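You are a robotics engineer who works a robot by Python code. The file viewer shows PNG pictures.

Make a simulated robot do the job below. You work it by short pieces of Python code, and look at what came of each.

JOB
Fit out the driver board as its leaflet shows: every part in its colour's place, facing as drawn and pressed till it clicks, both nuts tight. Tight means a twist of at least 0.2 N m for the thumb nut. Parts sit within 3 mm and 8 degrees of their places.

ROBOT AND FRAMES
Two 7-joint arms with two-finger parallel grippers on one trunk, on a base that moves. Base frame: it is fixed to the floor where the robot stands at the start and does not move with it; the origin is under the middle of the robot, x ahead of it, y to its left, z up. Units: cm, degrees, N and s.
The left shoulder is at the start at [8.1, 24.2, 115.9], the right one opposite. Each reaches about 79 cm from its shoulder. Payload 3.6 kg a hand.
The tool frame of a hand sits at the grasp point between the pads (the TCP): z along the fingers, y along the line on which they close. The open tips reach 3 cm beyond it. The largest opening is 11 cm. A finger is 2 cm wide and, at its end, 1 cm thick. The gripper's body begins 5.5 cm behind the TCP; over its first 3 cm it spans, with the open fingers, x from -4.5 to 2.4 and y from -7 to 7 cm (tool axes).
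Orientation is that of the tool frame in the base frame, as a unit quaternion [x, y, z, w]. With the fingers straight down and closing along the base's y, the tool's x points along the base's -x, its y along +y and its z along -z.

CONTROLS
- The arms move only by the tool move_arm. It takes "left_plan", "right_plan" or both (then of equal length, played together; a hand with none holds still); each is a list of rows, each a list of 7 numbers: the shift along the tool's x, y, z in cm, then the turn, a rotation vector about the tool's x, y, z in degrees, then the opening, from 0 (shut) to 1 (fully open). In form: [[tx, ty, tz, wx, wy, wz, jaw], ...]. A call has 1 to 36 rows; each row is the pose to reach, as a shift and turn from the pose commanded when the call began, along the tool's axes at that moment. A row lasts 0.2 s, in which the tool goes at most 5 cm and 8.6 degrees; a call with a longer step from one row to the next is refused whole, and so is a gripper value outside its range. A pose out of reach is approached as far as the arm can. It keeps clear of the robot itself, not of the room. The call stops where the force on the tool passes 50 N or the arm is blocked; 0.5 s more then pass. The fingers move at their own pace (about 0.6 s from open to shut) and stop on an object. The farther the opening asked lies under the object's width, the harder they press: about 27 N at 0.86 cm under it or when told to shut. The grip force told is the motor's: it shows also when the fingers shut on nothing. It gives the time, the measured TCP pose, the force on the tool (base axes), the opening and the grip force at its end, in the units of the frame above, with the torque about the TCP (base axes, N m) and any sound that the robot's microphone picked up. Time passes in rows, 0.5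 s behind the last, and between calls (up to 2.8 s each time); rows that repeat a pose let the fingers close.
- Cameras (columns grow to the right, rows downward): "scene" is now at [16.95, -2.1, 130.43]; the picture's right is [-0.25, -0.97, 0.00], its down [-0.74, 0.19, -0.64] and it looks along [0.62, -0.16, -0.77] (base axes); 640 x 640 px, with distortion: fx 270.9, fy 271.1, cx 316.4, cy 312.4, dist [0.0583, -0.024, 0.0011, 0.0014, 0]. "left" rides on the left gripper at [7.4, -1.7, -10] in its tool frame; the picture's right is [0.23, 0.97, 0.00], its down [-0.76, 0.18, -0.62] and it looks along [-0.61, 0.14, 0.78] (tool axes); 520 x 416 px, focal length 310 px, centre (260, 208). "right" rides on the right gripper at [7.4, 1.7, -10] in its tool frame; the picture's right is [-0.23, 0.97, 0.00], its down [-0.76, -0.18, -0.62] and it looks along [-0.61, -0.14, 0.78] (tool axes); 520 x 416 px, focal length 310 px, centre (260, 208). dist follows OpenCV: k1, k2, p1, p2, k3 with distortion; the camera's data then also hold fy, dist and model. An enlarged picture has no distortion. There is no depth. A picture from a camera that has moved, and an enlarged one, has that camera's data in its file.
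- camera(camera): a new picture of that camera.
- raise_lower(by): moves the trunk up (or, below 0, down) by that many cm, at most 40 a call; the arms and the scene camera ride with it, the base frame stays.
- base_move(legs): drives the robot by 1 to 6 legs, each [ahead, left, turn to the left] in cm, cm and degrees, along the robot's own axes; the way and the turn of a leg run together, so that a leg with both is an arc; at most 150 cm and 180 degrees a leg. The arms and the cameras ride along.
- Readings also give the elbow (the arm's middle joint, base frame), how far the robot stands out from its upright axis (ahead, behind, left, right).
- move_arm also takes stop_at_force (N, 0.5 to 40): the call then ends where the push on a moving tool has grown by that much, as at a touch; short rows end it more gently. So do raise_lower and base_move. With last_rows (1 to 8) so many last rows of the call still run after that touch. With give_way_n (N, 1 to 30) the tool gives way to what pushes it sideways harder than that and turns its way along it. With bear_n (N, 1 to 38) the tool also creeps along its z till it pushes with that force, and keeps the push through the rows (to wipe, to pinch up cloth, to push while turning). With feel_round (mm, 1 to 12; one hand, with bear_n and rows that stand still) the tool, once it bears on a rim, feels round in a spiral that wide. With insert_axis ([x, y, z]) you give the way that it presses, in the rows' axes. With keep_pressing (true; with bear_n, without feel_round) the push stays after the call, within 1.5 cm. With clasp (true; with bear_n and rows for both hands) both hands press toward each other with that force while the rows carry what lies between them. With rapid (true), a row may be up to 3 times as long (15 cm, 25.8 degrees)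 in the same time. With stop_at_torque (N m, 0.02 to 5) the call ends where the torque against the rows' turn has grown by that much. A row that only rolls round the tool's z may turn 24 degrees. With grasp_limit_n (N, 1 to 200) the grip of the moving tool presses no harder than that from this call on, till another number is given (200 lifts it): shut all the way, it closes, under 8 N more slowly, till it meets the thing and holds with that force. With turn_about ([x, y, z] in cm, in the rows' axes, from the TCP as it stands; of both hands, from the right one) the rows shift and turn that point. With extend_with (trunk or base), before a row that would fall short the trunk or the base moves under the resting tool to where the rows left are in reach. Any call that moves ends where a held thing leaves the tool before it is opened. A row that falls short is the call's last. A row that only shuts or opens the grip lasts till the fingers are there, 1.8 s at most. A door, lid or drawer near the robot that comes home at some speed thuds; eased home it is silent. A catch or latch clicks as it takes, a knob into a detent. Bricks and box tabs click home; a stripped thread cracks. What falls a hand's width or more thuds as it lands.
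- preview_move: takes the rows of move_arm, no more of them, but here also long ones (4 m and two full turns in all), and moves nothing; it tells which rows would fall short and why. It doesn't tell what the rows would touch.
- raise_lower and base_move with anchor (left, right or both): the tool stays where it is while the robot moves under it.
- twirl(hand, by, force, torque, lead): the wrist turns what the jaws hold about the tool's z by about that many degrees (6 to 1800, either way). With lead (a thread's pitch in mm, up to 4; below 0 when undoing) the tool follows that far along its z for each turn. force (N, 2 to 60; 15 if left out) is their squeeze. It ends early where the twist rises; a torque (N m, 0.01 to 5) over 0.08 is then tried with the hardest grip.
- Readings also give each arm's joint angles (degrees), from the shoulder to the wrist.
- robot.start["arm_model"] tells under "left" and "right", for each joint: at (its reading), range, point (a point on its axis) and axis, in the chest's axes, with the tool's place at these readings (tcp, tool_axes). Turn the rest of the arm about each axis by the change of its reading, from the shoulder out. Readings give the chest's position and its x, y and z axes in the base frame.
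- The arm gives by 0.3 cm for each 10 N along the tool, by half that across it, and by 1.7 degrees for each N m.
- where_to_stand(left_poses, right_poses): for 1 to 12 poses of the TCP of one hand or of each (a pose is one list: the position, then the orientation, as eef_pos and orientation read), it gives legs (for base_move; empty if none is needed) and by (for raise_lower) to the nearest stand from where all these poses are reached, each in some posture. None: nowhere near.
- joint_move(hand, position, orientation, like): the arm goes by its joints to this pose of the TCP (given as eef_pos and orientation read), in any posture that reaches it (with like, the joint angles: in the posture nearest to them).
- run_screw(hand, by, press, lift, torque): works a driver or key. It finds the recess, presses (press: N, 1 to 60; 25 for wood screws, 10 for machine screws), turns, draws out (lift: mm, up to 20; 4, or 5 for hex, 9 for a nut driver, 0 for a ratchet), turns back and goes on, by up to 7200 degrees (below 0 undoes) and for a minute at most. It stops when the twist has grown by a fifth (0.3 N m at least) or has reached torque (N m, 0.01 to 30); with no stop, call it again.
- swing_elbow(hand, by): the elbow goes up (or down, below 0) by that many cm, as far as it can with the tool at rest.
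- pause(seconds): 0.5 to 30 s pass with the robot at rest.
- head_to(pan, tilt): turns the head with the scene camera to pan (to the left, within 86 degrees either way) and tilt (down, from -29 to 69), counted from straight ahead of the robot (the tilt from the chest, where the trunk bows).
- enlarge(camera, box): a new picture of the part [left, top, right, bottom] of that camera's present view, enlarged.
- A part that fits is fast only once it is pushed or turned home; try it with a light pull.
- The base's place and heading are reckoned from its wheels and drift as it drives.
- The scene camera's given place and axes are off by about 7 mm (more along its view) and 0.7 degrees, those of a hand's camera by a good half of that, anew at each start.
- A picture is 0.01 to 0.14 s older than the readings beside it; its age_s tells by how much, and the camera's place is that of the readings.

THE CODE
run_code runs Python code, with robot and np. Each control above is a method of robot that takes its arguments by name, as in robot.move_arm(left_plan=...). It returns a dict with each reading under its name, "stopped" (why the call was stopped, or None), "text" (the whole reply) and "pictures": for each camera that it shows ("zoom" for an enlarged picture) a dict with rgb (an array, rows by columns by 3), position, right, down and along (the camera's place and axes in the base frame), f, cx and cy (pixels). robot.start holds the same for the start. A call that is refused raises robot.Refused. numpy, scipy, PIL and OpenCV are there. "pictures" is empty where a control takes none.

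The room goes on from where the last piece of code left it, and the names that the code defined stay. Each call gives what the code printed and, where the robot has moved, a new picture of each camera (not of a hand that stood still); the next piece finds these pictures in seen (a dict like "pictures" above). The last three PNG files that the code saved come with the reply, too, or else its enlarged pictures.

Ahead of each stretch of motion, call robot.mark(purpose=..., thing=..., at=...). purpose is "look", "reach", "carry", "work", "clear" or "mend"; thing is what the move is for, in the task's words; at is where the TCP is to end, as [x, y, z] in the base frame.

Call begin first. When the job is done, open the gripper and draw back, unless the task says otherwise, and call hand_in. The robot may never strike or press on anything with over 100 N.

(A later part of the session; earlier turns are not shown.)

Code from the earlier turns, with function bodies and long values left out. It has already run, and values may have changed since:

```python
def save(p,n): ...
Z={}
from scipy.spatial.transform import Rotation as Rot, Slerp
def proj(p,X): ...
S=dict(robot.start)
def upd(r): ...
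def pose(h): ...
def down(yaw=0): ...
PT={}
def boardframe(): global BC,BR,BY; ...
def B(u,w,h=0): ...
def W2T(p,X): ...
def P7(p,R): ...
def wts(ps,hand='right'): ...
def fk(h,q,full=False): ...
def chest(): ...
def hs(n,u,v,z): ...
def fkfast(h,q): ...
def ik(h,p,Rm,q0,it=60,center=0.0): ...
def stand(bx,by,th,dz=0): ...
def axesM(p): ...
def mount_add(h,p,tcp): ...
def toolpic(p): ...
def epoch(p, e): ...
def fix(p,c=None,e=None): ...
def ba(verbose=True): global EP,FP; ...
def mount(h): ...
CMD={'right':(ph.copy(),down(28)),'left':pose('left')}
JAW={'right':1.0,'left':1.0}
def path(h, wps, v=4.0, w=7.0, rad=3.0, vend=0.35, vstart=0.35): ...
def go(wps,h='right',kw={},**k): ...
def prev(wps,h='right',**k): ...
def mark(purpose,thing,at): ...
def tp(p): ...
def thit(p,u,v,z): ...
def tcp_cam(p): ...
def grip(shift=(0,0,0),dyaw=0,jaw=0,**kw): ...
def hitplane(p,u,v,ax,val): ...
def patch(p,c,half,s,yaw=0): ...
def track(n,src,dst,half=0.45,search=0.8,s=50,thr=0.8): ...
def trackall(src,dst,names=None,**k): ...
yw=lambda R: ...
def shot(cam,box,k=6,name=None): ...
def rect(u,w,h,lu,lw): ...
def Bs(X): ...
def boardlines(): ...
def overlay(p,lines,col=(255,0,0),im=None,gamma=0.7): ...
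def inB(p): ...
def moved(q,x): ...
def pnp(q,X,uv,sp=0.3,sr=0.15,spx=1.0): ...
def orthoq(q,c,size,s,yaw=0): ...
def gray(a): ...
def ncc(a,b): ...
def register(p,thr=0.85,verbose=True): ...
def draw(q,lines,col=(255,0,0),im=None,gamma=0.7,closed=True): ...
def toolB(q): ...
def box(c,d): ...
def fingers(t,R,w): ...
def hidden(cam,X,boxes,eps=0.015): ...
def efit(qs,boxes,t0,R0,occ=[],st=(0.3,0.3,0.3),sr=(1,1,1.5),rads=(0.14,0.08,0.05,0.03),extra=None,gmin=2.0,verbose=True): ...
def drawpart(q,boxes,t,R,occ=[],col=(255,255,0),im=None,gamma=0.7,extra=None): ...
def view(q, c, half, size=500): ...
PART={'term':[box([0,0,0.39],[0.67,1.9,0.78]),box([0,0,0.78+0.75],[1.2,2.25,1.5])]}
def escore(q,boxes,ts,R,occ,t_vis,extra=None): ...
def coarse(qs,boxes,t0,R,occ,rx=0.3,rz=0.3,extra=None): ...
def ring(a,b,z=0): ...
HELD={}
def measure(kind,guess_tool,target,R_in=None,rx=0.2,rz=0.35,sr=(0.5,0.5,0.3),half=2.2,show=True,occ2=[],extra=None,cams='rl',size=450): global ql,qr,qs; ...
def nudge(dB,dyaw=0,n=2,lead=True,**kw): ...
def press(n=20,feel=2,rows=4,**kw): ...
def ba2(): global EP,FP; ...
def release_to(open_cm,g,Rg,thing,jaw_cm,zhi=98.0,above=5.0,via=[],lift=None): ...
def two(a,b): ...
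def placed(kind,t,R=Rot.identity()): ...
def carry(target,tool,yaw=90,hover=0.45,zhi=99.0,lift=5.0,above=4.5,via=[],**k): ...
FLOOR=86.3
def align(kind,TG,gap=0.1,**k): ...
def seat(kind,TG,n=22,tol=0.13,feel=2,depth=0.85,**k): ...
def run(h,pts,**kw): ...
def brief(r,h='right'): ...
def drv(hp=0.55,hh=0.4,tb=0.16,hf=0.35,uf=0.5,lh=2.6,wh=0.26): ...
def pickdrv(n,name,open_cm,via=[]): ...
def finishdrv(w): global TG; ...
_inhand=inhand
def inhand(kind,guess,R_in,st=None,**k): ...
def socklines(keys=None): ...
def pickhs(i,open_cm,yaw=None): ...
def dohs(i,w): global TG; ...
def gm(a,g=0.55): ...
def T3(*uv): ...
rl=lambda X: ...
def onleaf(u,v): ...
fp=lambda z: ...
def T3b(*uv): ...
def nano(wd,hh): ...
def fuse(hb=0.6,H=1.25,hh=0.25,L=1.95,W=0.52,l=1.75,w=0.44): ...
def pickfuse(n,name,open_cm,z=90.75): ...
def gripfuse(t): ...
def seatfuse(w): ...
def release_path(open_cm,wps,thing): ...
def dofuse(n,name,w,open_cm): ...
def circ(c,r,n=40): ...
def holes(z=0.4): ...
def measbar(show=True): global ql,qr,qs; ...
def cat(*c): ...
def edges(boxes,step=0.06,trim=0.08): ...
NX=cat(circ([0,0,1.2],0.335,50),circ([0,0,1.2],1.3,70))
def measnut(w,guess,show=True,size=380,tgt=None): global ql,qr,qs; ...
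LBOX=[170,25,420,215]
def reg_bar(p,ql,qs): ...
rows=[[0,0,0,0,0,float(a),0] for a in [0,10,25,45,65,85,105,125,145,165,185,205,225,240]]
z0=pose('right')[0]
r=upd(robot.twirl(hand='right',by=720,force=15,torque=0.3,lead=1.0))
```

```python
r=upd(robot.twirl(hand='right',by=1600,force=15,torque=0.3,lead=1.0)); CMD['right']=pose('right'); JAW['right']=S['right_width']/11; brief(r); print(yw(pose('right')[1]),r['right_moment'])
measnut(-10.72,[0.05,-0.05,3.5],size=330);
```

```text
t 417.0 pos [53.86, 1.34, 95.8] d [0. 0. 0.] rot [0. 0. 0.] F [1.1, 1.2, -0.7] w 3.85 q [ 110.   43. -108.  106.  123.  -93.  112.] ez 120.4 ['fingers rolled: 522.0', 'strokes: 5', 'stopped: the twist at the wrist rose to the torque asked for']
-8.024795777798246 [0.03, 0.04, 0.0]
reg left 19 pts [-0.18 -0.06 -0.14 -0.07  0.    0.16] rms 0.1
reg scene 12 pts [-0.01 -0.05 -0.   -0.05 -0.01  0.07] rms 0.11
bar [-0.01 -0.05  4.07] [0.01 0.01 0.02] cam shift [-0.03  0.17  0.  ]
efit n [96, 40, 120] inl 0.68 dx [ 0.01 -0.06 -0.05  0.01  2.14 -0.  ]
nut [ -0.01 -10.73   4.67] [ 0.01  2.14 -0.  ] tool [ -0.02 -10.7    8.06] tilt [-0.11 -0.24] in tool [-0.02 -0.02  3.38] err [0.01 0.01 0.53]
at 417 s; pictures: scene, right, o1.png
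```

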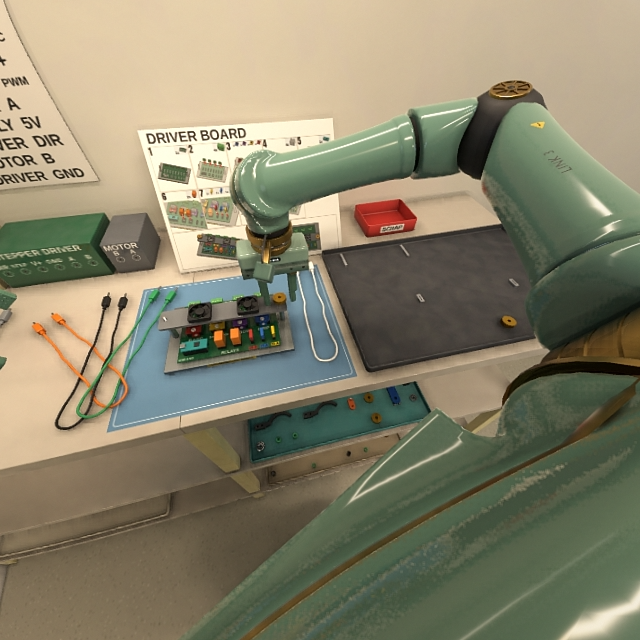

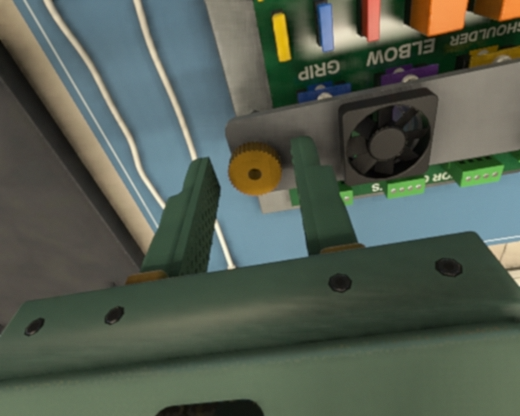

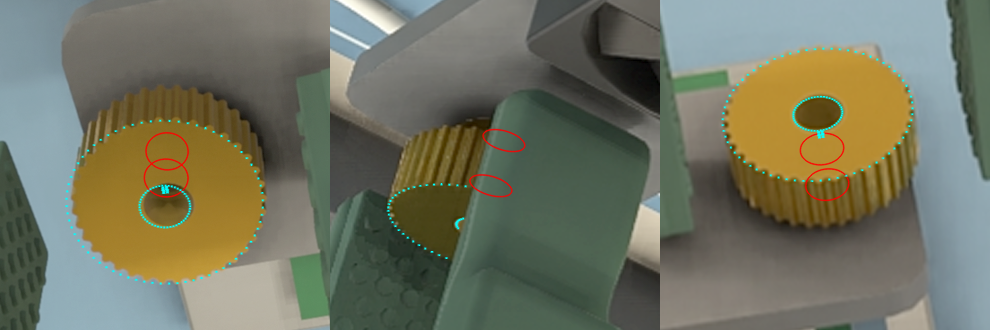

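```python
g=np.array([PT['nutF'][0],PT['nutF'][1],FLOOR+3+0.6]); p,R=CMD['right']; yN=88
wps=[(np.array([p[0],p[1],99.5]),down(yw(R)+3),3.9/11),(g+[0,0,6.5],down(yN),3.9/11),(g,down(yN),3.9/11)]
if prev(wps):
    mark('reach','second thumb nut',g); r=go(wps)
    if np.linalg.norm(pose('right')[0]-CMD['right'][0])>0.3 or np.degrees((pose('right')[1]*CMD['right'][1].inv()).magnitude())>0.35: CMD['right']=pose('right')
    t,dy=_inhand('nut',[0,0,S['right_eef_pos'][2]-FLOOR-0.15],down(0).inv(),size=300,half=2.0,st=(.3,.3,.003),yaws=(0,),extra=NX); print(tcp_cam(Z['rh'])[0])
ql=register(shot('left',LBOX,6,'ll')); qs=register(shot('scene',[140,255,310,380],6,'ss'))
ims=[]
for q in(ql,qs):
    v=view(q,np.array([0,-10.72,5.0]),2.0,500); ims.append(gm(v['rgb'],0.5))
v=view(ql,np.array([0,-10.72,5.0]),2.0,500); ims.append(draw(v,[circ([0,-10.72,4.47],0.65)[0],circ([0,-10.72,5.87],1.3)[0],circ([0,-10.72,5.07],1.3)[0]],gamma=0.5))
save(np.hstack(ims),'o2.png')
```

```text
18 rows: every row is in reach
t 421.1 pos [36.11, -41.58, 89.81] d [ 0.08  0.1  -0.09] rot [-0.01 -0.32  0.06] F [-0.4, -0.2, 0.0] w 3.85 q [ 131.  132. -117.  118.  112. -121.  -42.] ez 105.82 
efit n [100] inl 0.97 dx [-0.   -0.01 -0.    0.03  0.   -0.  ]
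in tool [0.03 0.14 3.36] dyaw 0.0
[ 36.07 -41.56  89.79]
reg left 18 pts [-0.19 -0.07 -0.15 -0.06  0.01  0.17] rms 0.1
reg scene 12 pts [-0.01 -0.05 -0.03 -0.05 -0.01  0.07] rms 0.11
at 421 s; pictures: scene, right, o1.png, o2.png
```

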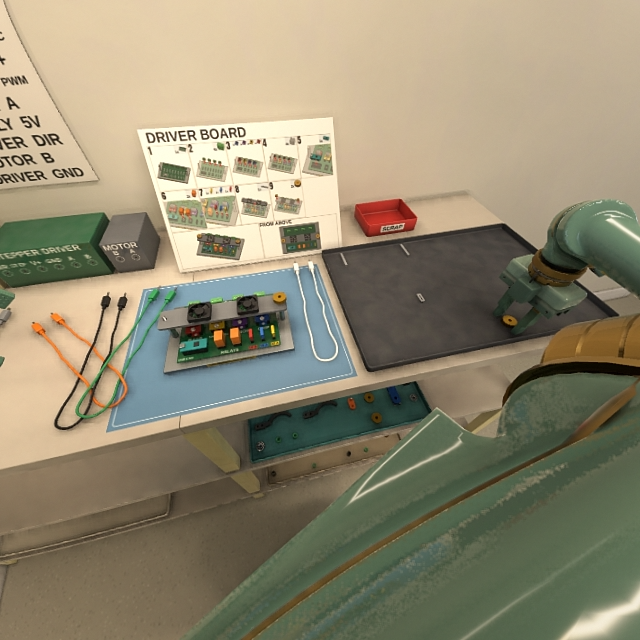

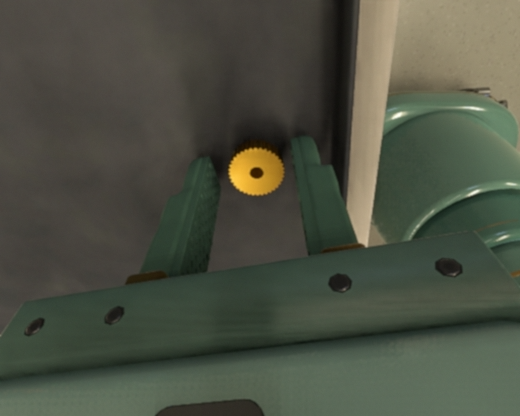

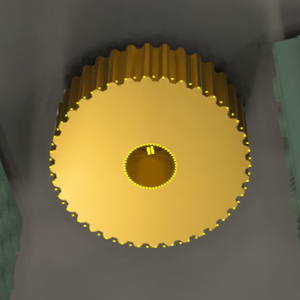

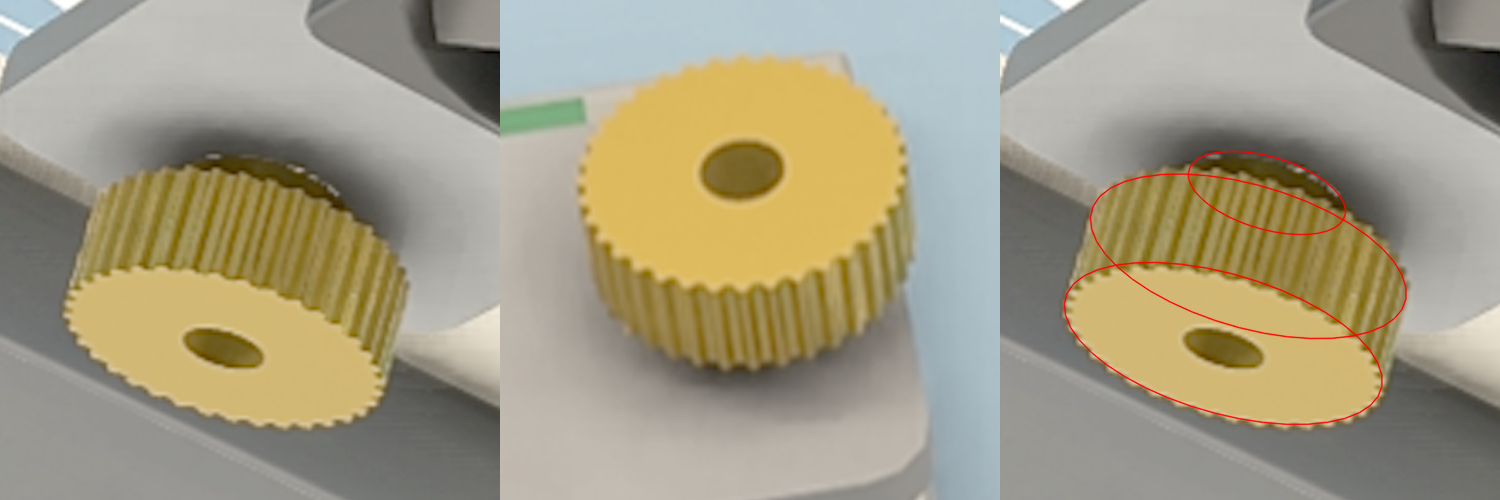

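```python
r=grip((t[0],t[1]*0.9,0.03),0)
t,dy=_inhand('nut',[0,0,3.33],down(0).inv(),rx=0.2,show=False,st=(.3,.3,.003),yaws=(0,),extra=NX)
if 2.3<S['right_width']<2.75:
    p,R=CMD['right']; Y0=215; g=B(-0.03,10.65,5.2+0.75)-down(Y0).apply(t)
    wps=[(p+[0.5,0.8,5.5],down(93),0),(np.array([47,-8,100.]),down(155),0),(g+[-0.3,-0.5,3.0],down(Y0),0),(g,down(Y0),0)]
    if prev(wps):
        HELD['thing']='second thumb nut'; mark('carry','second thumb nut',g); r=go(wps); LBOX=[190,25,420,215]; measnut(10.69,t)
```

```text
t 421.7 pos [35.96, -41.62, 89.76] d [ 0.05  0.08 -0.11] rot [-0.09 -0.24  0.06] F [0.4, -0.1, 0.0] w 2.44 q [ 131.  132. -117.  118.  112. -121.  -42.] ez 105.7 
efit n [88] inl 0.95 dx [ 0.01  0.01 -0.    0.02 -0.02 -0.  ]
in tool [-0.04 -0.04  3.33] dyaw 0.0
22 rows: every row is in reach
t 426.5 pos [57.29, 22.6, 96.93] d [-0.08 -0.02 -0.04] rot [0.11 0.03 0.06] F [0.1, -0.8, 0.1] w 2.44 q [ 101.    3.  -96.   60.  127. -104. -111.] ez 117.8 
reg left 16 pts [-0.18 -0.05 -0.14 -0.06  0.01  0.16] rms 0.1
reg scene 12 pts [-0.02 -0.05 -0.01 -0.05 -0.01  0.08] rms 0.11
bar [ 0.   -0.07  4.06] [-0.04  0.08  0.01] cam shift [0.15 0.17 0.  ]
efit n [92, 16, 101] inl 0.74 dx [-0.04  0.02 -0.   -0.01  1.7   0.  ]
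nut [-0.1  10.82  6.01] [-0.01  1.7   0.  ] tool [-0.06 10.76  9.22] tilt [-0.13  0.01] in tool [ 0.02 -0.07  3.21] err [ 0.1  -0.13 -0.81]
at 427 s; pictures: scene, right, o1.png
```

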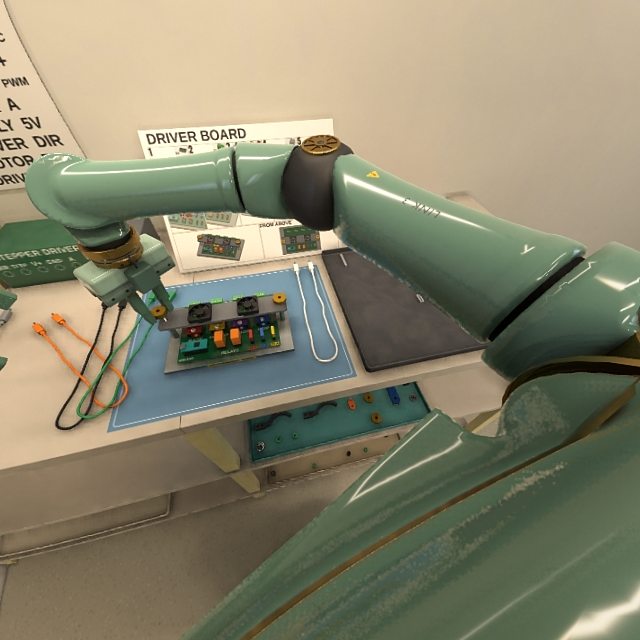

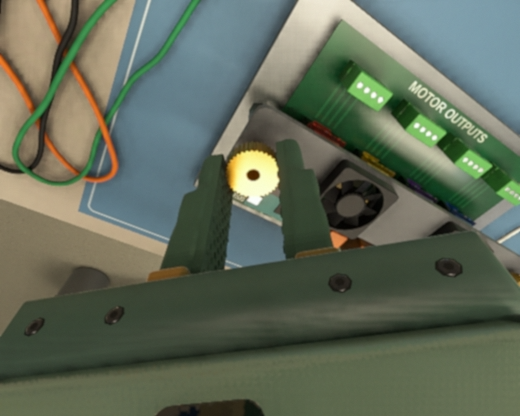

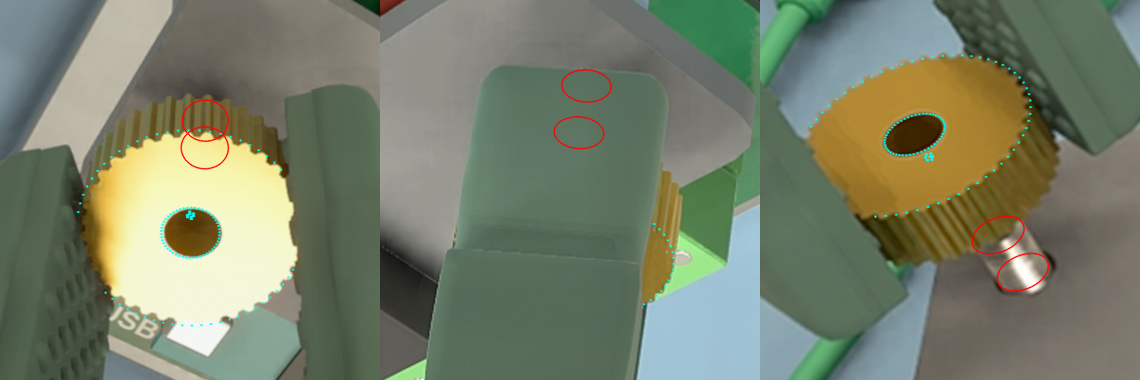

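```python
p,R=CMD['right']
r=run('right',[(p+BR.apply([0.05,-0.09,-z]),R,0) for z in(0.15,0.4,0.6,0.75,0.85,0.95,1.05,1.15,1.25)],stop_at_force=2.5)
measnut(10.69,[-0.02,-0.03,3.25]);
```

```text
t 428.2 pos [57.48, 22.61, 96.35] d [0. 0. 0.] rot [0. 0. 0.] F [-0.6, -0.6, 0.1] w 2.44 q [ 100.    3.  -96.   60.  126. -103. -111.] ez 117.38 ["stopped in row 6 (right hand): the force on the tool changed by as much as was asked; the commanded pose now lies on the row's line, as far along as the tool got"]
reg left 16 pts [-0.18 -0.06 -0.13 -0.06  0.    0.16] rms 0.11
reg scene 12 pts [-0.02 -0.05  0.   -0.05 -0.01  0.07] rms 0.11
bar [ 0.   -0.07  4.06] [-0.02  0.11  0.04] cam shift [ 0.07 -0.03  0.  ]
efit n [94, 14, 82] inl 0.59 dx [-0.01  0.01 -0.01  0.    0.    0.  ]
nut [ 0.13 10.73  5.36] [0. 0. 0.] tool [ 0.08 10.66  8.5 ] tilt [0.13 0.01] in tool [ 0.08 -0.02  3.14] err [-0.13 -0.04 -0.16]
at 428 s; pictures: scene, right, o1.png
```

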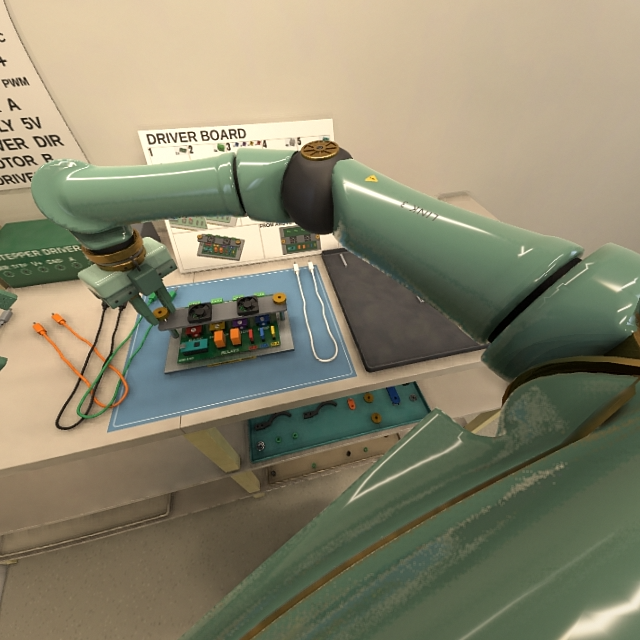

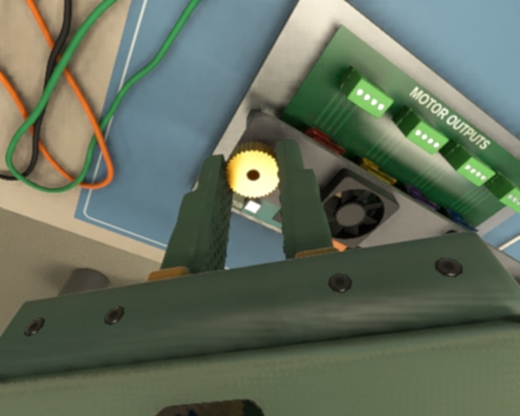

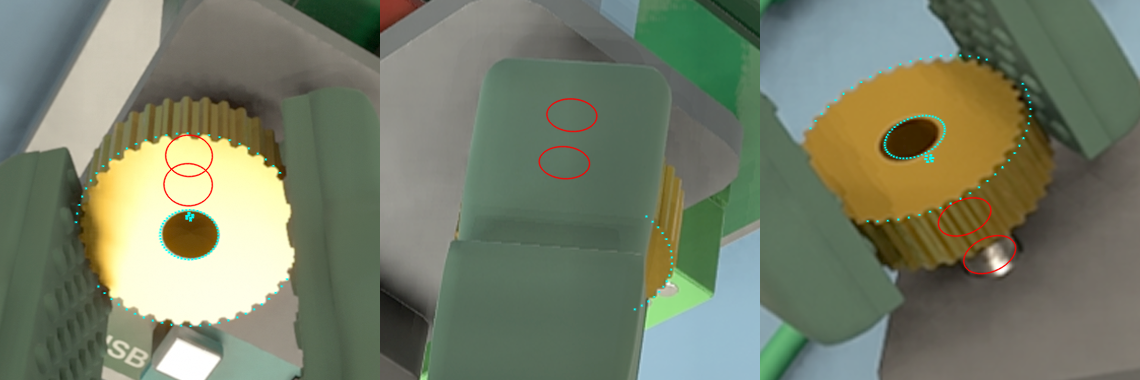

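```python
p,R=CMD['right']; z0=pose('right')[0]
r=run('right',[(p+BR.apply([-0.07,-0.03,-z]),R,0) for z in(-0.02,0.1,0.2,0.3,0.4,0.5,0.6)],stop_at_force=3.5); print(BR.inv().apply(pose('right')[0]-z0))
measnut(10.69,[-0.0,-0.03,3.2]);
```

```text
t 429.7 pos [57.33, 22.51, 96.06] d [0. 0. 0.] rot [0. 0. 0.] F [-1.8, -1.7, -1.2] w 2.44 q [ 100.    3.  -96.   60.  126. -103. -111.] ez 117.27 ["stopped in row 5 (right hand): the force on the tool changed by as much as was asked; the commanded pose now lies on the row's line, as far along as the tool got"]
[-0.13 -0.12 -0.29]
reg left 16 pts [-0.21 -0.08 -0.14 -0.06  0.    0.2 ] rms 0.11
reg scene 12 pts [-0.03 -0.06  0.   -0.07 -0.01  0.1 ] rms 0.13
bar [ 0.   -0.07  4.06] [-0.03  0.09  0.03] cam shift [0.02 0.05 0.  ]
efit n [90, 13, 69] inl 0.68 dx [ 0.    0.01 -0.01  0.01 -0.    0.  ]
nut [ 0.05 10.6   5.09] [ 0.01 -0.    0.  ] tool [ 0.01 10.55  8.24] tilt [-0.03  0.01] in tool [ 0.06 -0.01  3.15] err [-0.05  0.09  0.11]
at 430 s; pictures: scene, o1.png
```

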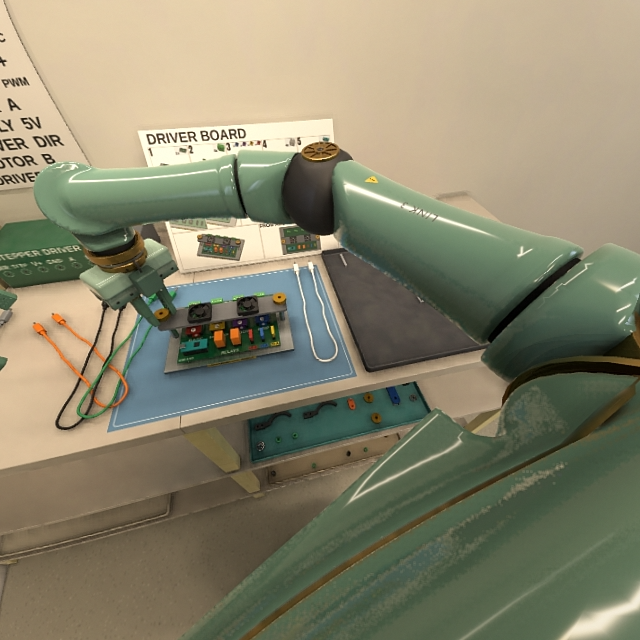

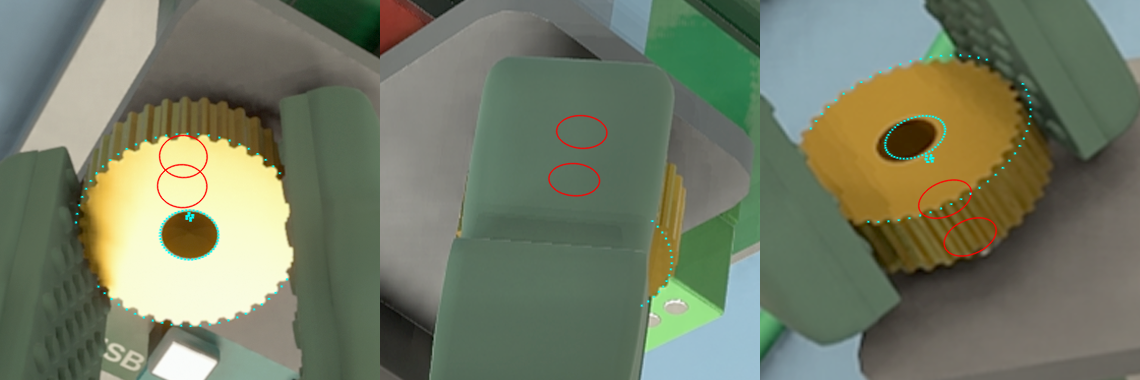

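```python
mark('work','second thumb nut',CMD['right'][0]-[0,0,0.4])
rows=[[0,0,0,0,0,float(a),0] for a in [0,10,25,45,65,85,105,125,145,165,185,205,225,240]]
tx=robot.preview_move(right_plan=rows)['text']; print(tx)
if 'every row' in tx:
    r=upd(robot.move_arm(right_plan=rows,bear_n=4,stop_at_torque=0.15)); CMD['right']=pose('right'); brief(r); print(r['right_moment'],yw(pose('right')[1]))
    measnut(10.69,[0,-0.02,3.2]);
```

```text
every row is in reach
t 433.0 pos [57.32, 22.58, 95.91] d [0. 0. 0.] rot [0. 0. 0.] F [0.1, -3.2, 3.8] w 2.43 q [ 117.   -5. -130.   60.  152.  -79.  112.] ez 124.82 
[-0.08, 0.05, 0.0] -25.18199873186311
reg left 17 pts [-0.21 -0.08 -0.14 -0.07  0.01  0.2 ] rms 0.11
reg scene 12 pts [-0.02 -0.07 -0.   -0.07 -0.01  0.1 ] rms 0.14
bar [ 0.   -0.07  4.06] [-0.03  0.06  0.04] cam shift [0.12 0.12 0.  ]
efit n [96, 87, 62] inl 0.82 dx [-0.04  0.01  0.01  0.    0.64 -0.  ]
nut [ 0.05 10.67  4.99] [ 0.    0.64 -0.  ] tool [ 0.05 10.72  8.3 ] tilt [0.24 0.  ] in tool [-0.   -0.05  3.31] err [-0.05  0.02  0.21]
at 433 s; pictures: scene, right, o1.png
```

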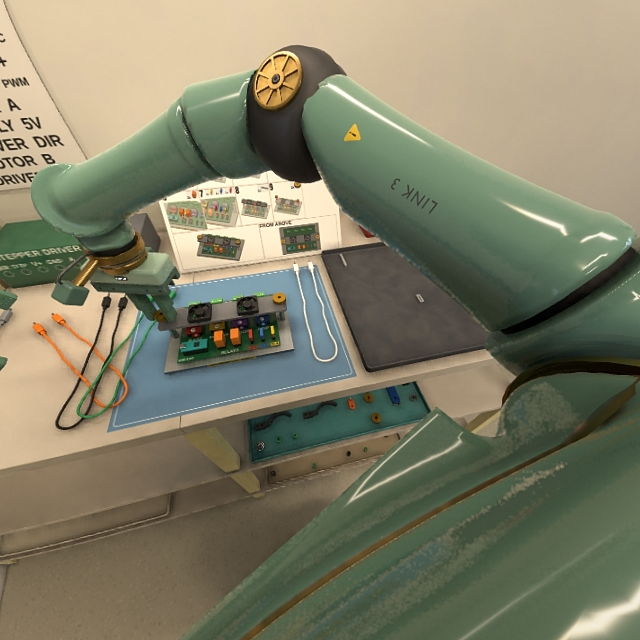

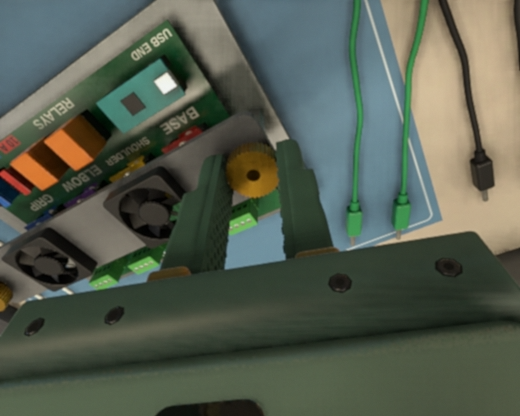

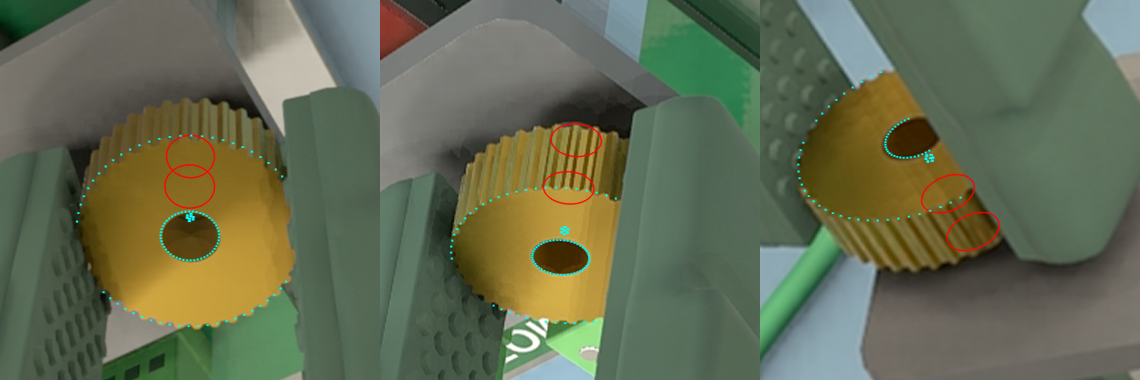

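```python
CMD['left']=pose('left'); p,R=CMD['left']
g=p+[-3.5,6.5,1.5]; wps=[(g,R,1.0)]
if prev(wps,h='left'):
    mark('clear','left hand, to make room at the left nut',g); r=go(wps,h='left',v=2.5)
    print(S['right_ft_force'],S['right_eef_pos'])
    mark('work','second thumb nut',pose('right')[0]-[0,0,0.33])
    r=upd(robot.twirl(hand='right',by=1600,force=15,torque=0.3,lead=1.0)); CMD['right']=pose('right'); JAW['right']=S['right_width']/11; brief(r); print(yw(pose('right')[1]),r['right_moment'])
    uv=proj(fix(dict(robot.camera(camera='left')['pictures']['left'],cam='left')),[B(u,w,h) for u in(-8,8) for w in(-12,12.5) for h in(0,6.5)])
    LBOX=[float(max(0,uv[:,0].min()-5)),float(max(0,uv[:,1].min()-5)),float(min(520,uv[:,0].max()+5)),float(min(416,uv[:,1].max()+5))]; LBOX=[int(x) for x in LBOX]; print(LBOX)
    measnut(10.69,[0,-0.02,3.35]);
```

```text
4 rows: every row is in reach
t 434.3 pos [43.45, 41.23, 111.03] d [ 0.01  0.03 -0.01] rot [-0.07 -0.09  0.02] F [-0.3, 0.2, 0.0] w 11.01 q [ 101.   53.  -73.   96.  154. -110.   -6.] ez 118.5 
[1.0, -1.2, 4.1] [57.32, 22.58, 95.91]
t 499.1 pos [57.41, 22.45, 95.84] d [0. 0. 0.] rot [0. 0. 0.] F [0.0, -0.3, 0.4] w 3.9 q [ 108.    0. -112.   58.  137.  -92.  172.] ez 120.82 ['fingers rolled: 1130.0', 'strokes: 7']
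-76.02859762006484 [0.01, 0.06, -0.01]
[194, 82, 383, 227]
reg left 16 pts [-0.11 -0.16 -0.09 -0.03 -0.07  0.16] rms 0.17
reg scene 12 pts [-0.03 -0.08  0.   -0.08 -0.01  0.13] rms 0.15
bar [ 0.   -0.07  4.06] [-0.01  0.    0.03] cam shift [0.02 0.15 0.  ]
efit n [120, 120, 18] inl 0.81 dx [-0.01  0.03 -0.    1.3   0.07  0.  ]
nut [ 0.04 10.71  4.69] [1.3  0.07 0.  ] tool [ 0.13 10.76  8.1 ] tilt [-0.28 -0.75] in tool [ 0.02 -0.07  3.41] err [-0.04 -0.02  0.51]
at 499 s; pictures: scene, right, left, o1.png
```

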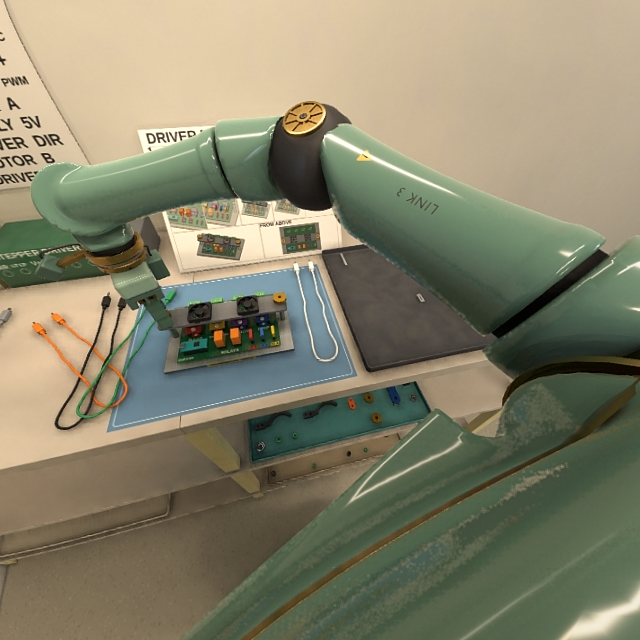

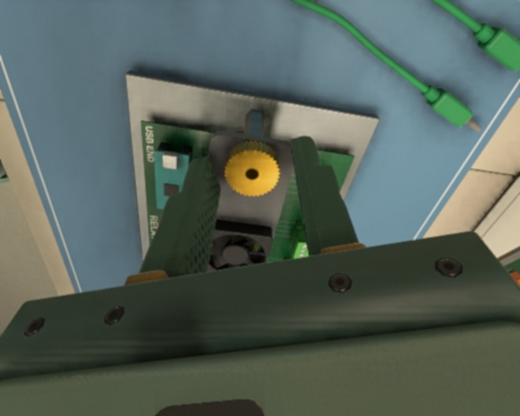

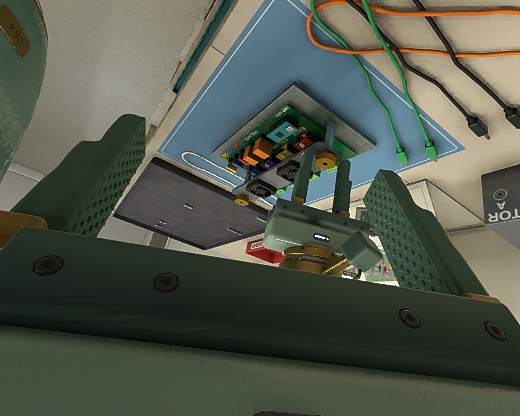

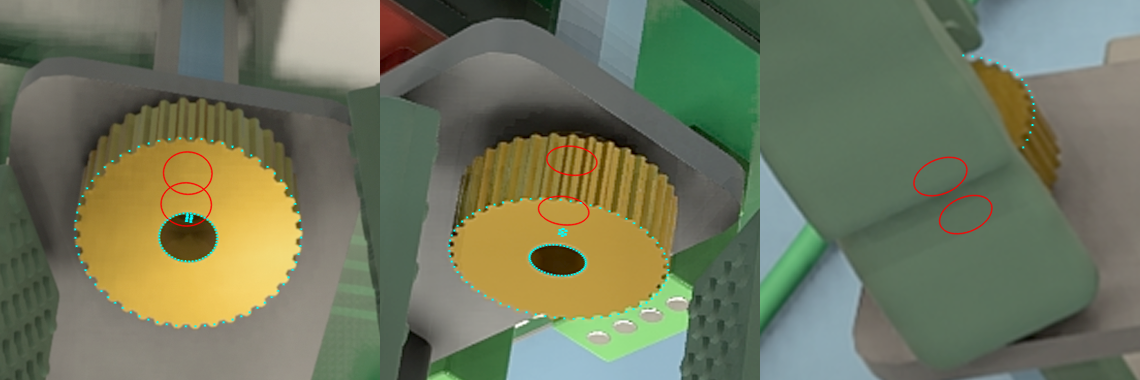

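```python
r=upd(robot.twirl(hand='right',by=540,force=15,torque=0.3,lead=1.0)); CMD['right']=pose('right'); JAW['right']=S['right_width']/11; brief(r); print(yw(pose('right')[1]),r['right_moment'],r['stopped'])
measnut(10.69,[0,-0.02,3.4],size=300);
```

```text
t 520.8 pos [57.36, 22.49, 95.81] d [0. 0. 0.] rot [0. 0. 0.] F [-0.3, -0.3, -0.3] w 3.83 q [  98.    2.  -92.   58.  124. -107.   95.] ez 115.89 ['fingers rolled: 94.0', 'strokes: 3', 'stopped: the twist at the wrist rose to the torque asked for']
10.323118993872761 [-0.03, 0.03, 0.0] the twist at the wrist rose to the torque asked for
reg left 15 pts [-0.08 -0.14 -0.09 -0.02 -0.07  0.12] rms 0.16
reg scene 12 pts [-0.03 -0.08 -0.   -0.07 -0.01  0.1 ] rms 0.13
bar [-0.   -0.07  4.06] [-0.01  0.05  0.07] cam shift [-0.  -0.1  0. ]
efit n [102, 23, 120] inl 0.61 dx [-0.09  0.01  0.01 -1.65  1.88  0.  ]
nut [-0.14 10.58  4.81] [-1.65  1.88  0.  ] tool [ 0.08 10.64  7.95] tilt [-0.15 -0.79] in tool [0.21 0.05 3.13] err [0.14 0.11 0.39]
at 521 s; pictures: scene, right, o1.png
```

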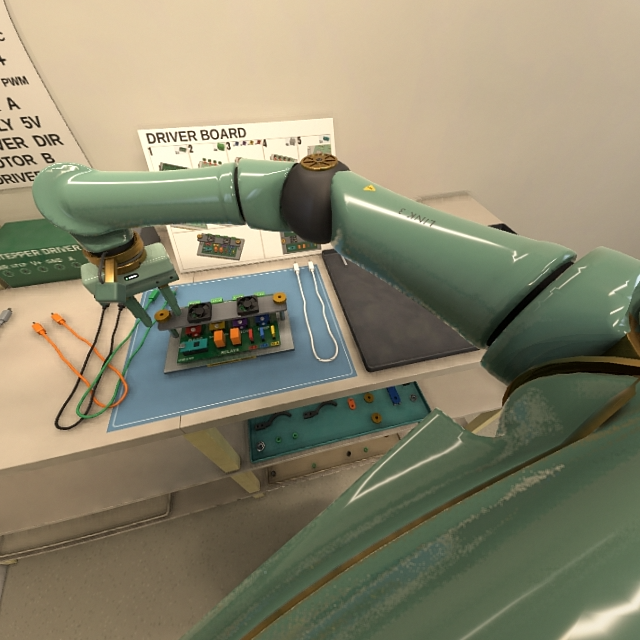

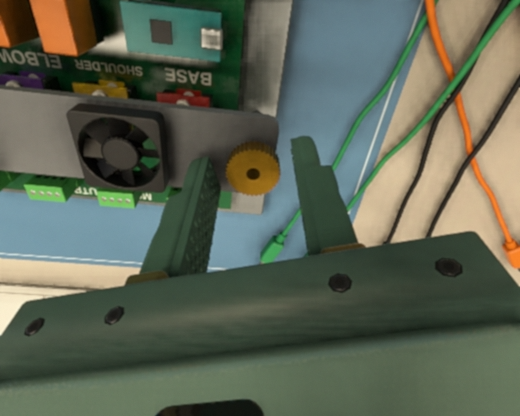

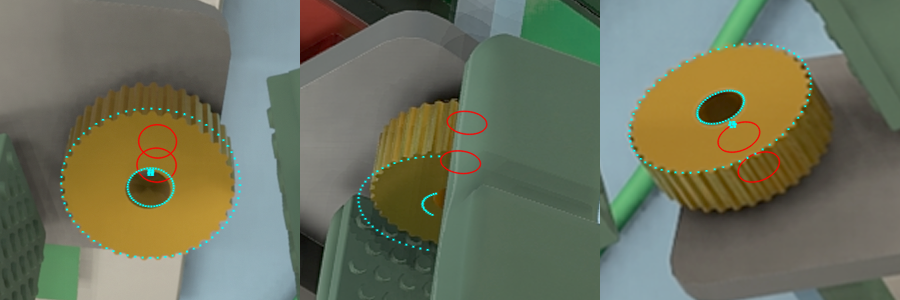

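```python
p,R=CMD['right']; g=np.array([46,-22,106.])
wps=[(p+[0,0,6.5],R,4.2/11),(g,down(0),1.0)]
if prev(wps):
    mark('clear','second thumb nut',g); r=go(wps)
ql=register(shot('left',LBOX,6,'ll')); qs=register(shot('scene',[140,265,310,385],6,'ss'))
for w in(10.69,-10.72):
    t,R=efit([ql,qs],PART['nut'],np.array([0,w,4.67]),Rot.identity(),rads=(0.07,0.05,0.04),sr=(.2,.2,.01),extra=NX); print('nut',t)
save(qs['rgb'],'o1.png'); save(gm(ql['rgb'][::-1,::-1],0.7),'o2.png')
```

```text
15 rows: every row is in reach
t 524.3 pos [46.12, -22.02, 105.78] d [ 0.12 -0.02 -0.22] rot [ 0.34 -0.23  0.23] F [0.3, 0.5, -0.6] w 10.73 q [ 118.   89.  -93.  126.  146. -128.   98.] ez 117.77 
reg left 15 pts [-0.09 -0.15 -0.08 -0.02 -0.08  0.13] rms 0.17
reg scene 12 pts [-0.04 -0.09  0.01 -0.06 -0.01  0.08] rms 0.13
efit n [120, 120] inl 0.9 dx [-0.01  0.    0.   -0.    1.81  0.  ]
nut [-0.01 10.69  4.67]
efit n [120, 120] inl 0.88 dx [-0.   -0.03  0.01  0.03  1.37 -0.  ]
nut [ -0.   -10.75   4.68]
at 524 s; pictures: scene, right, o1.png, o2.png
```

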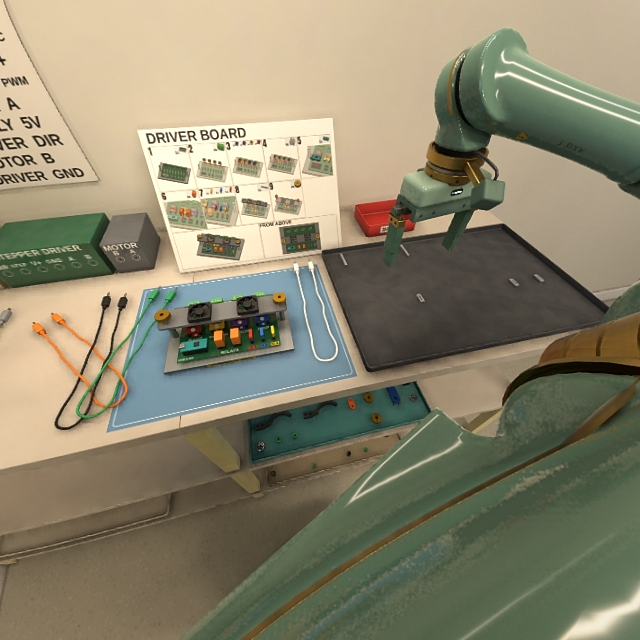

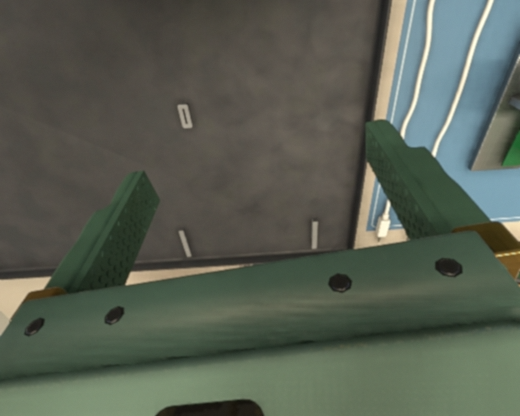

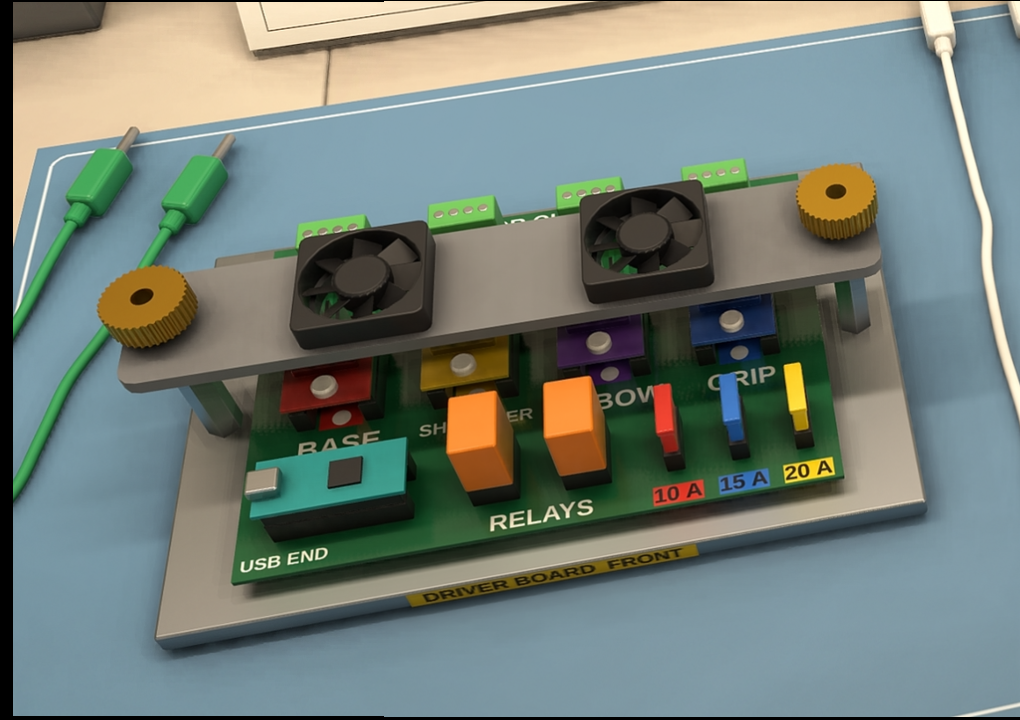

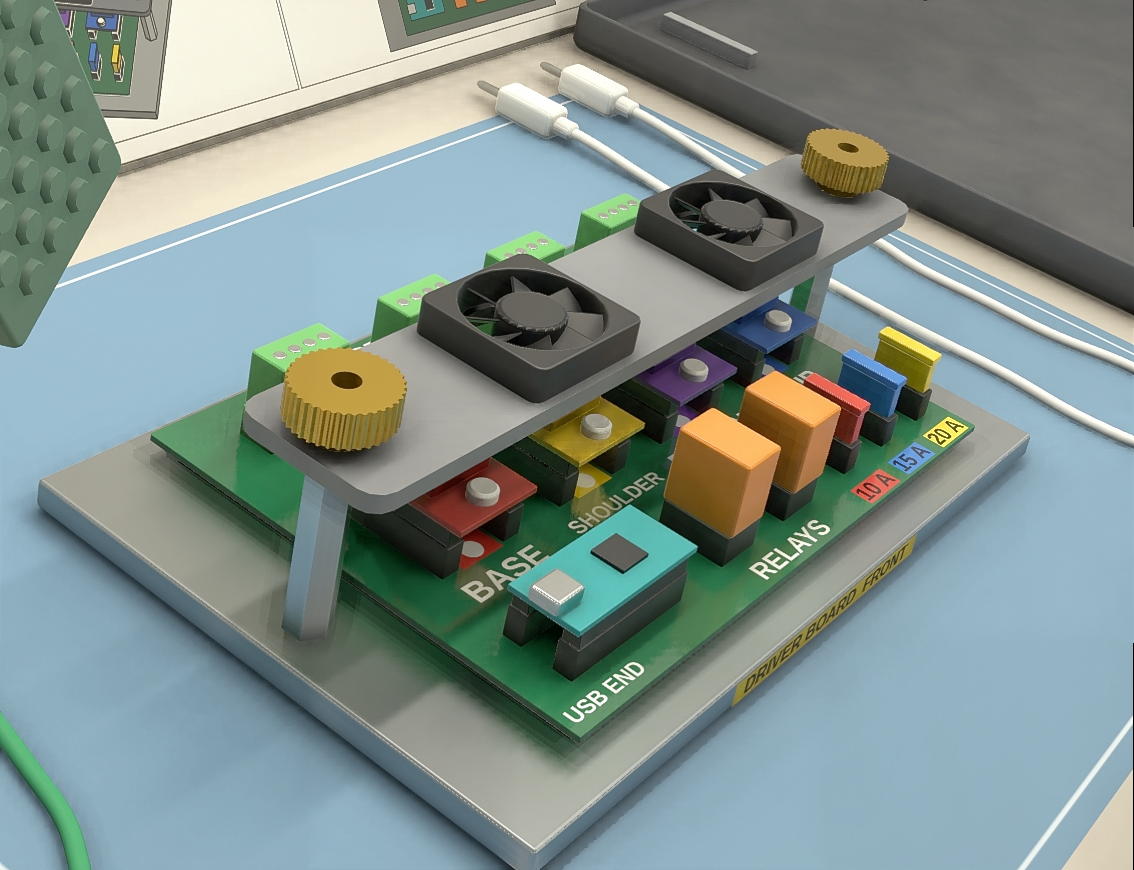

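Request:
hand_in()

```text
Handed in.
```

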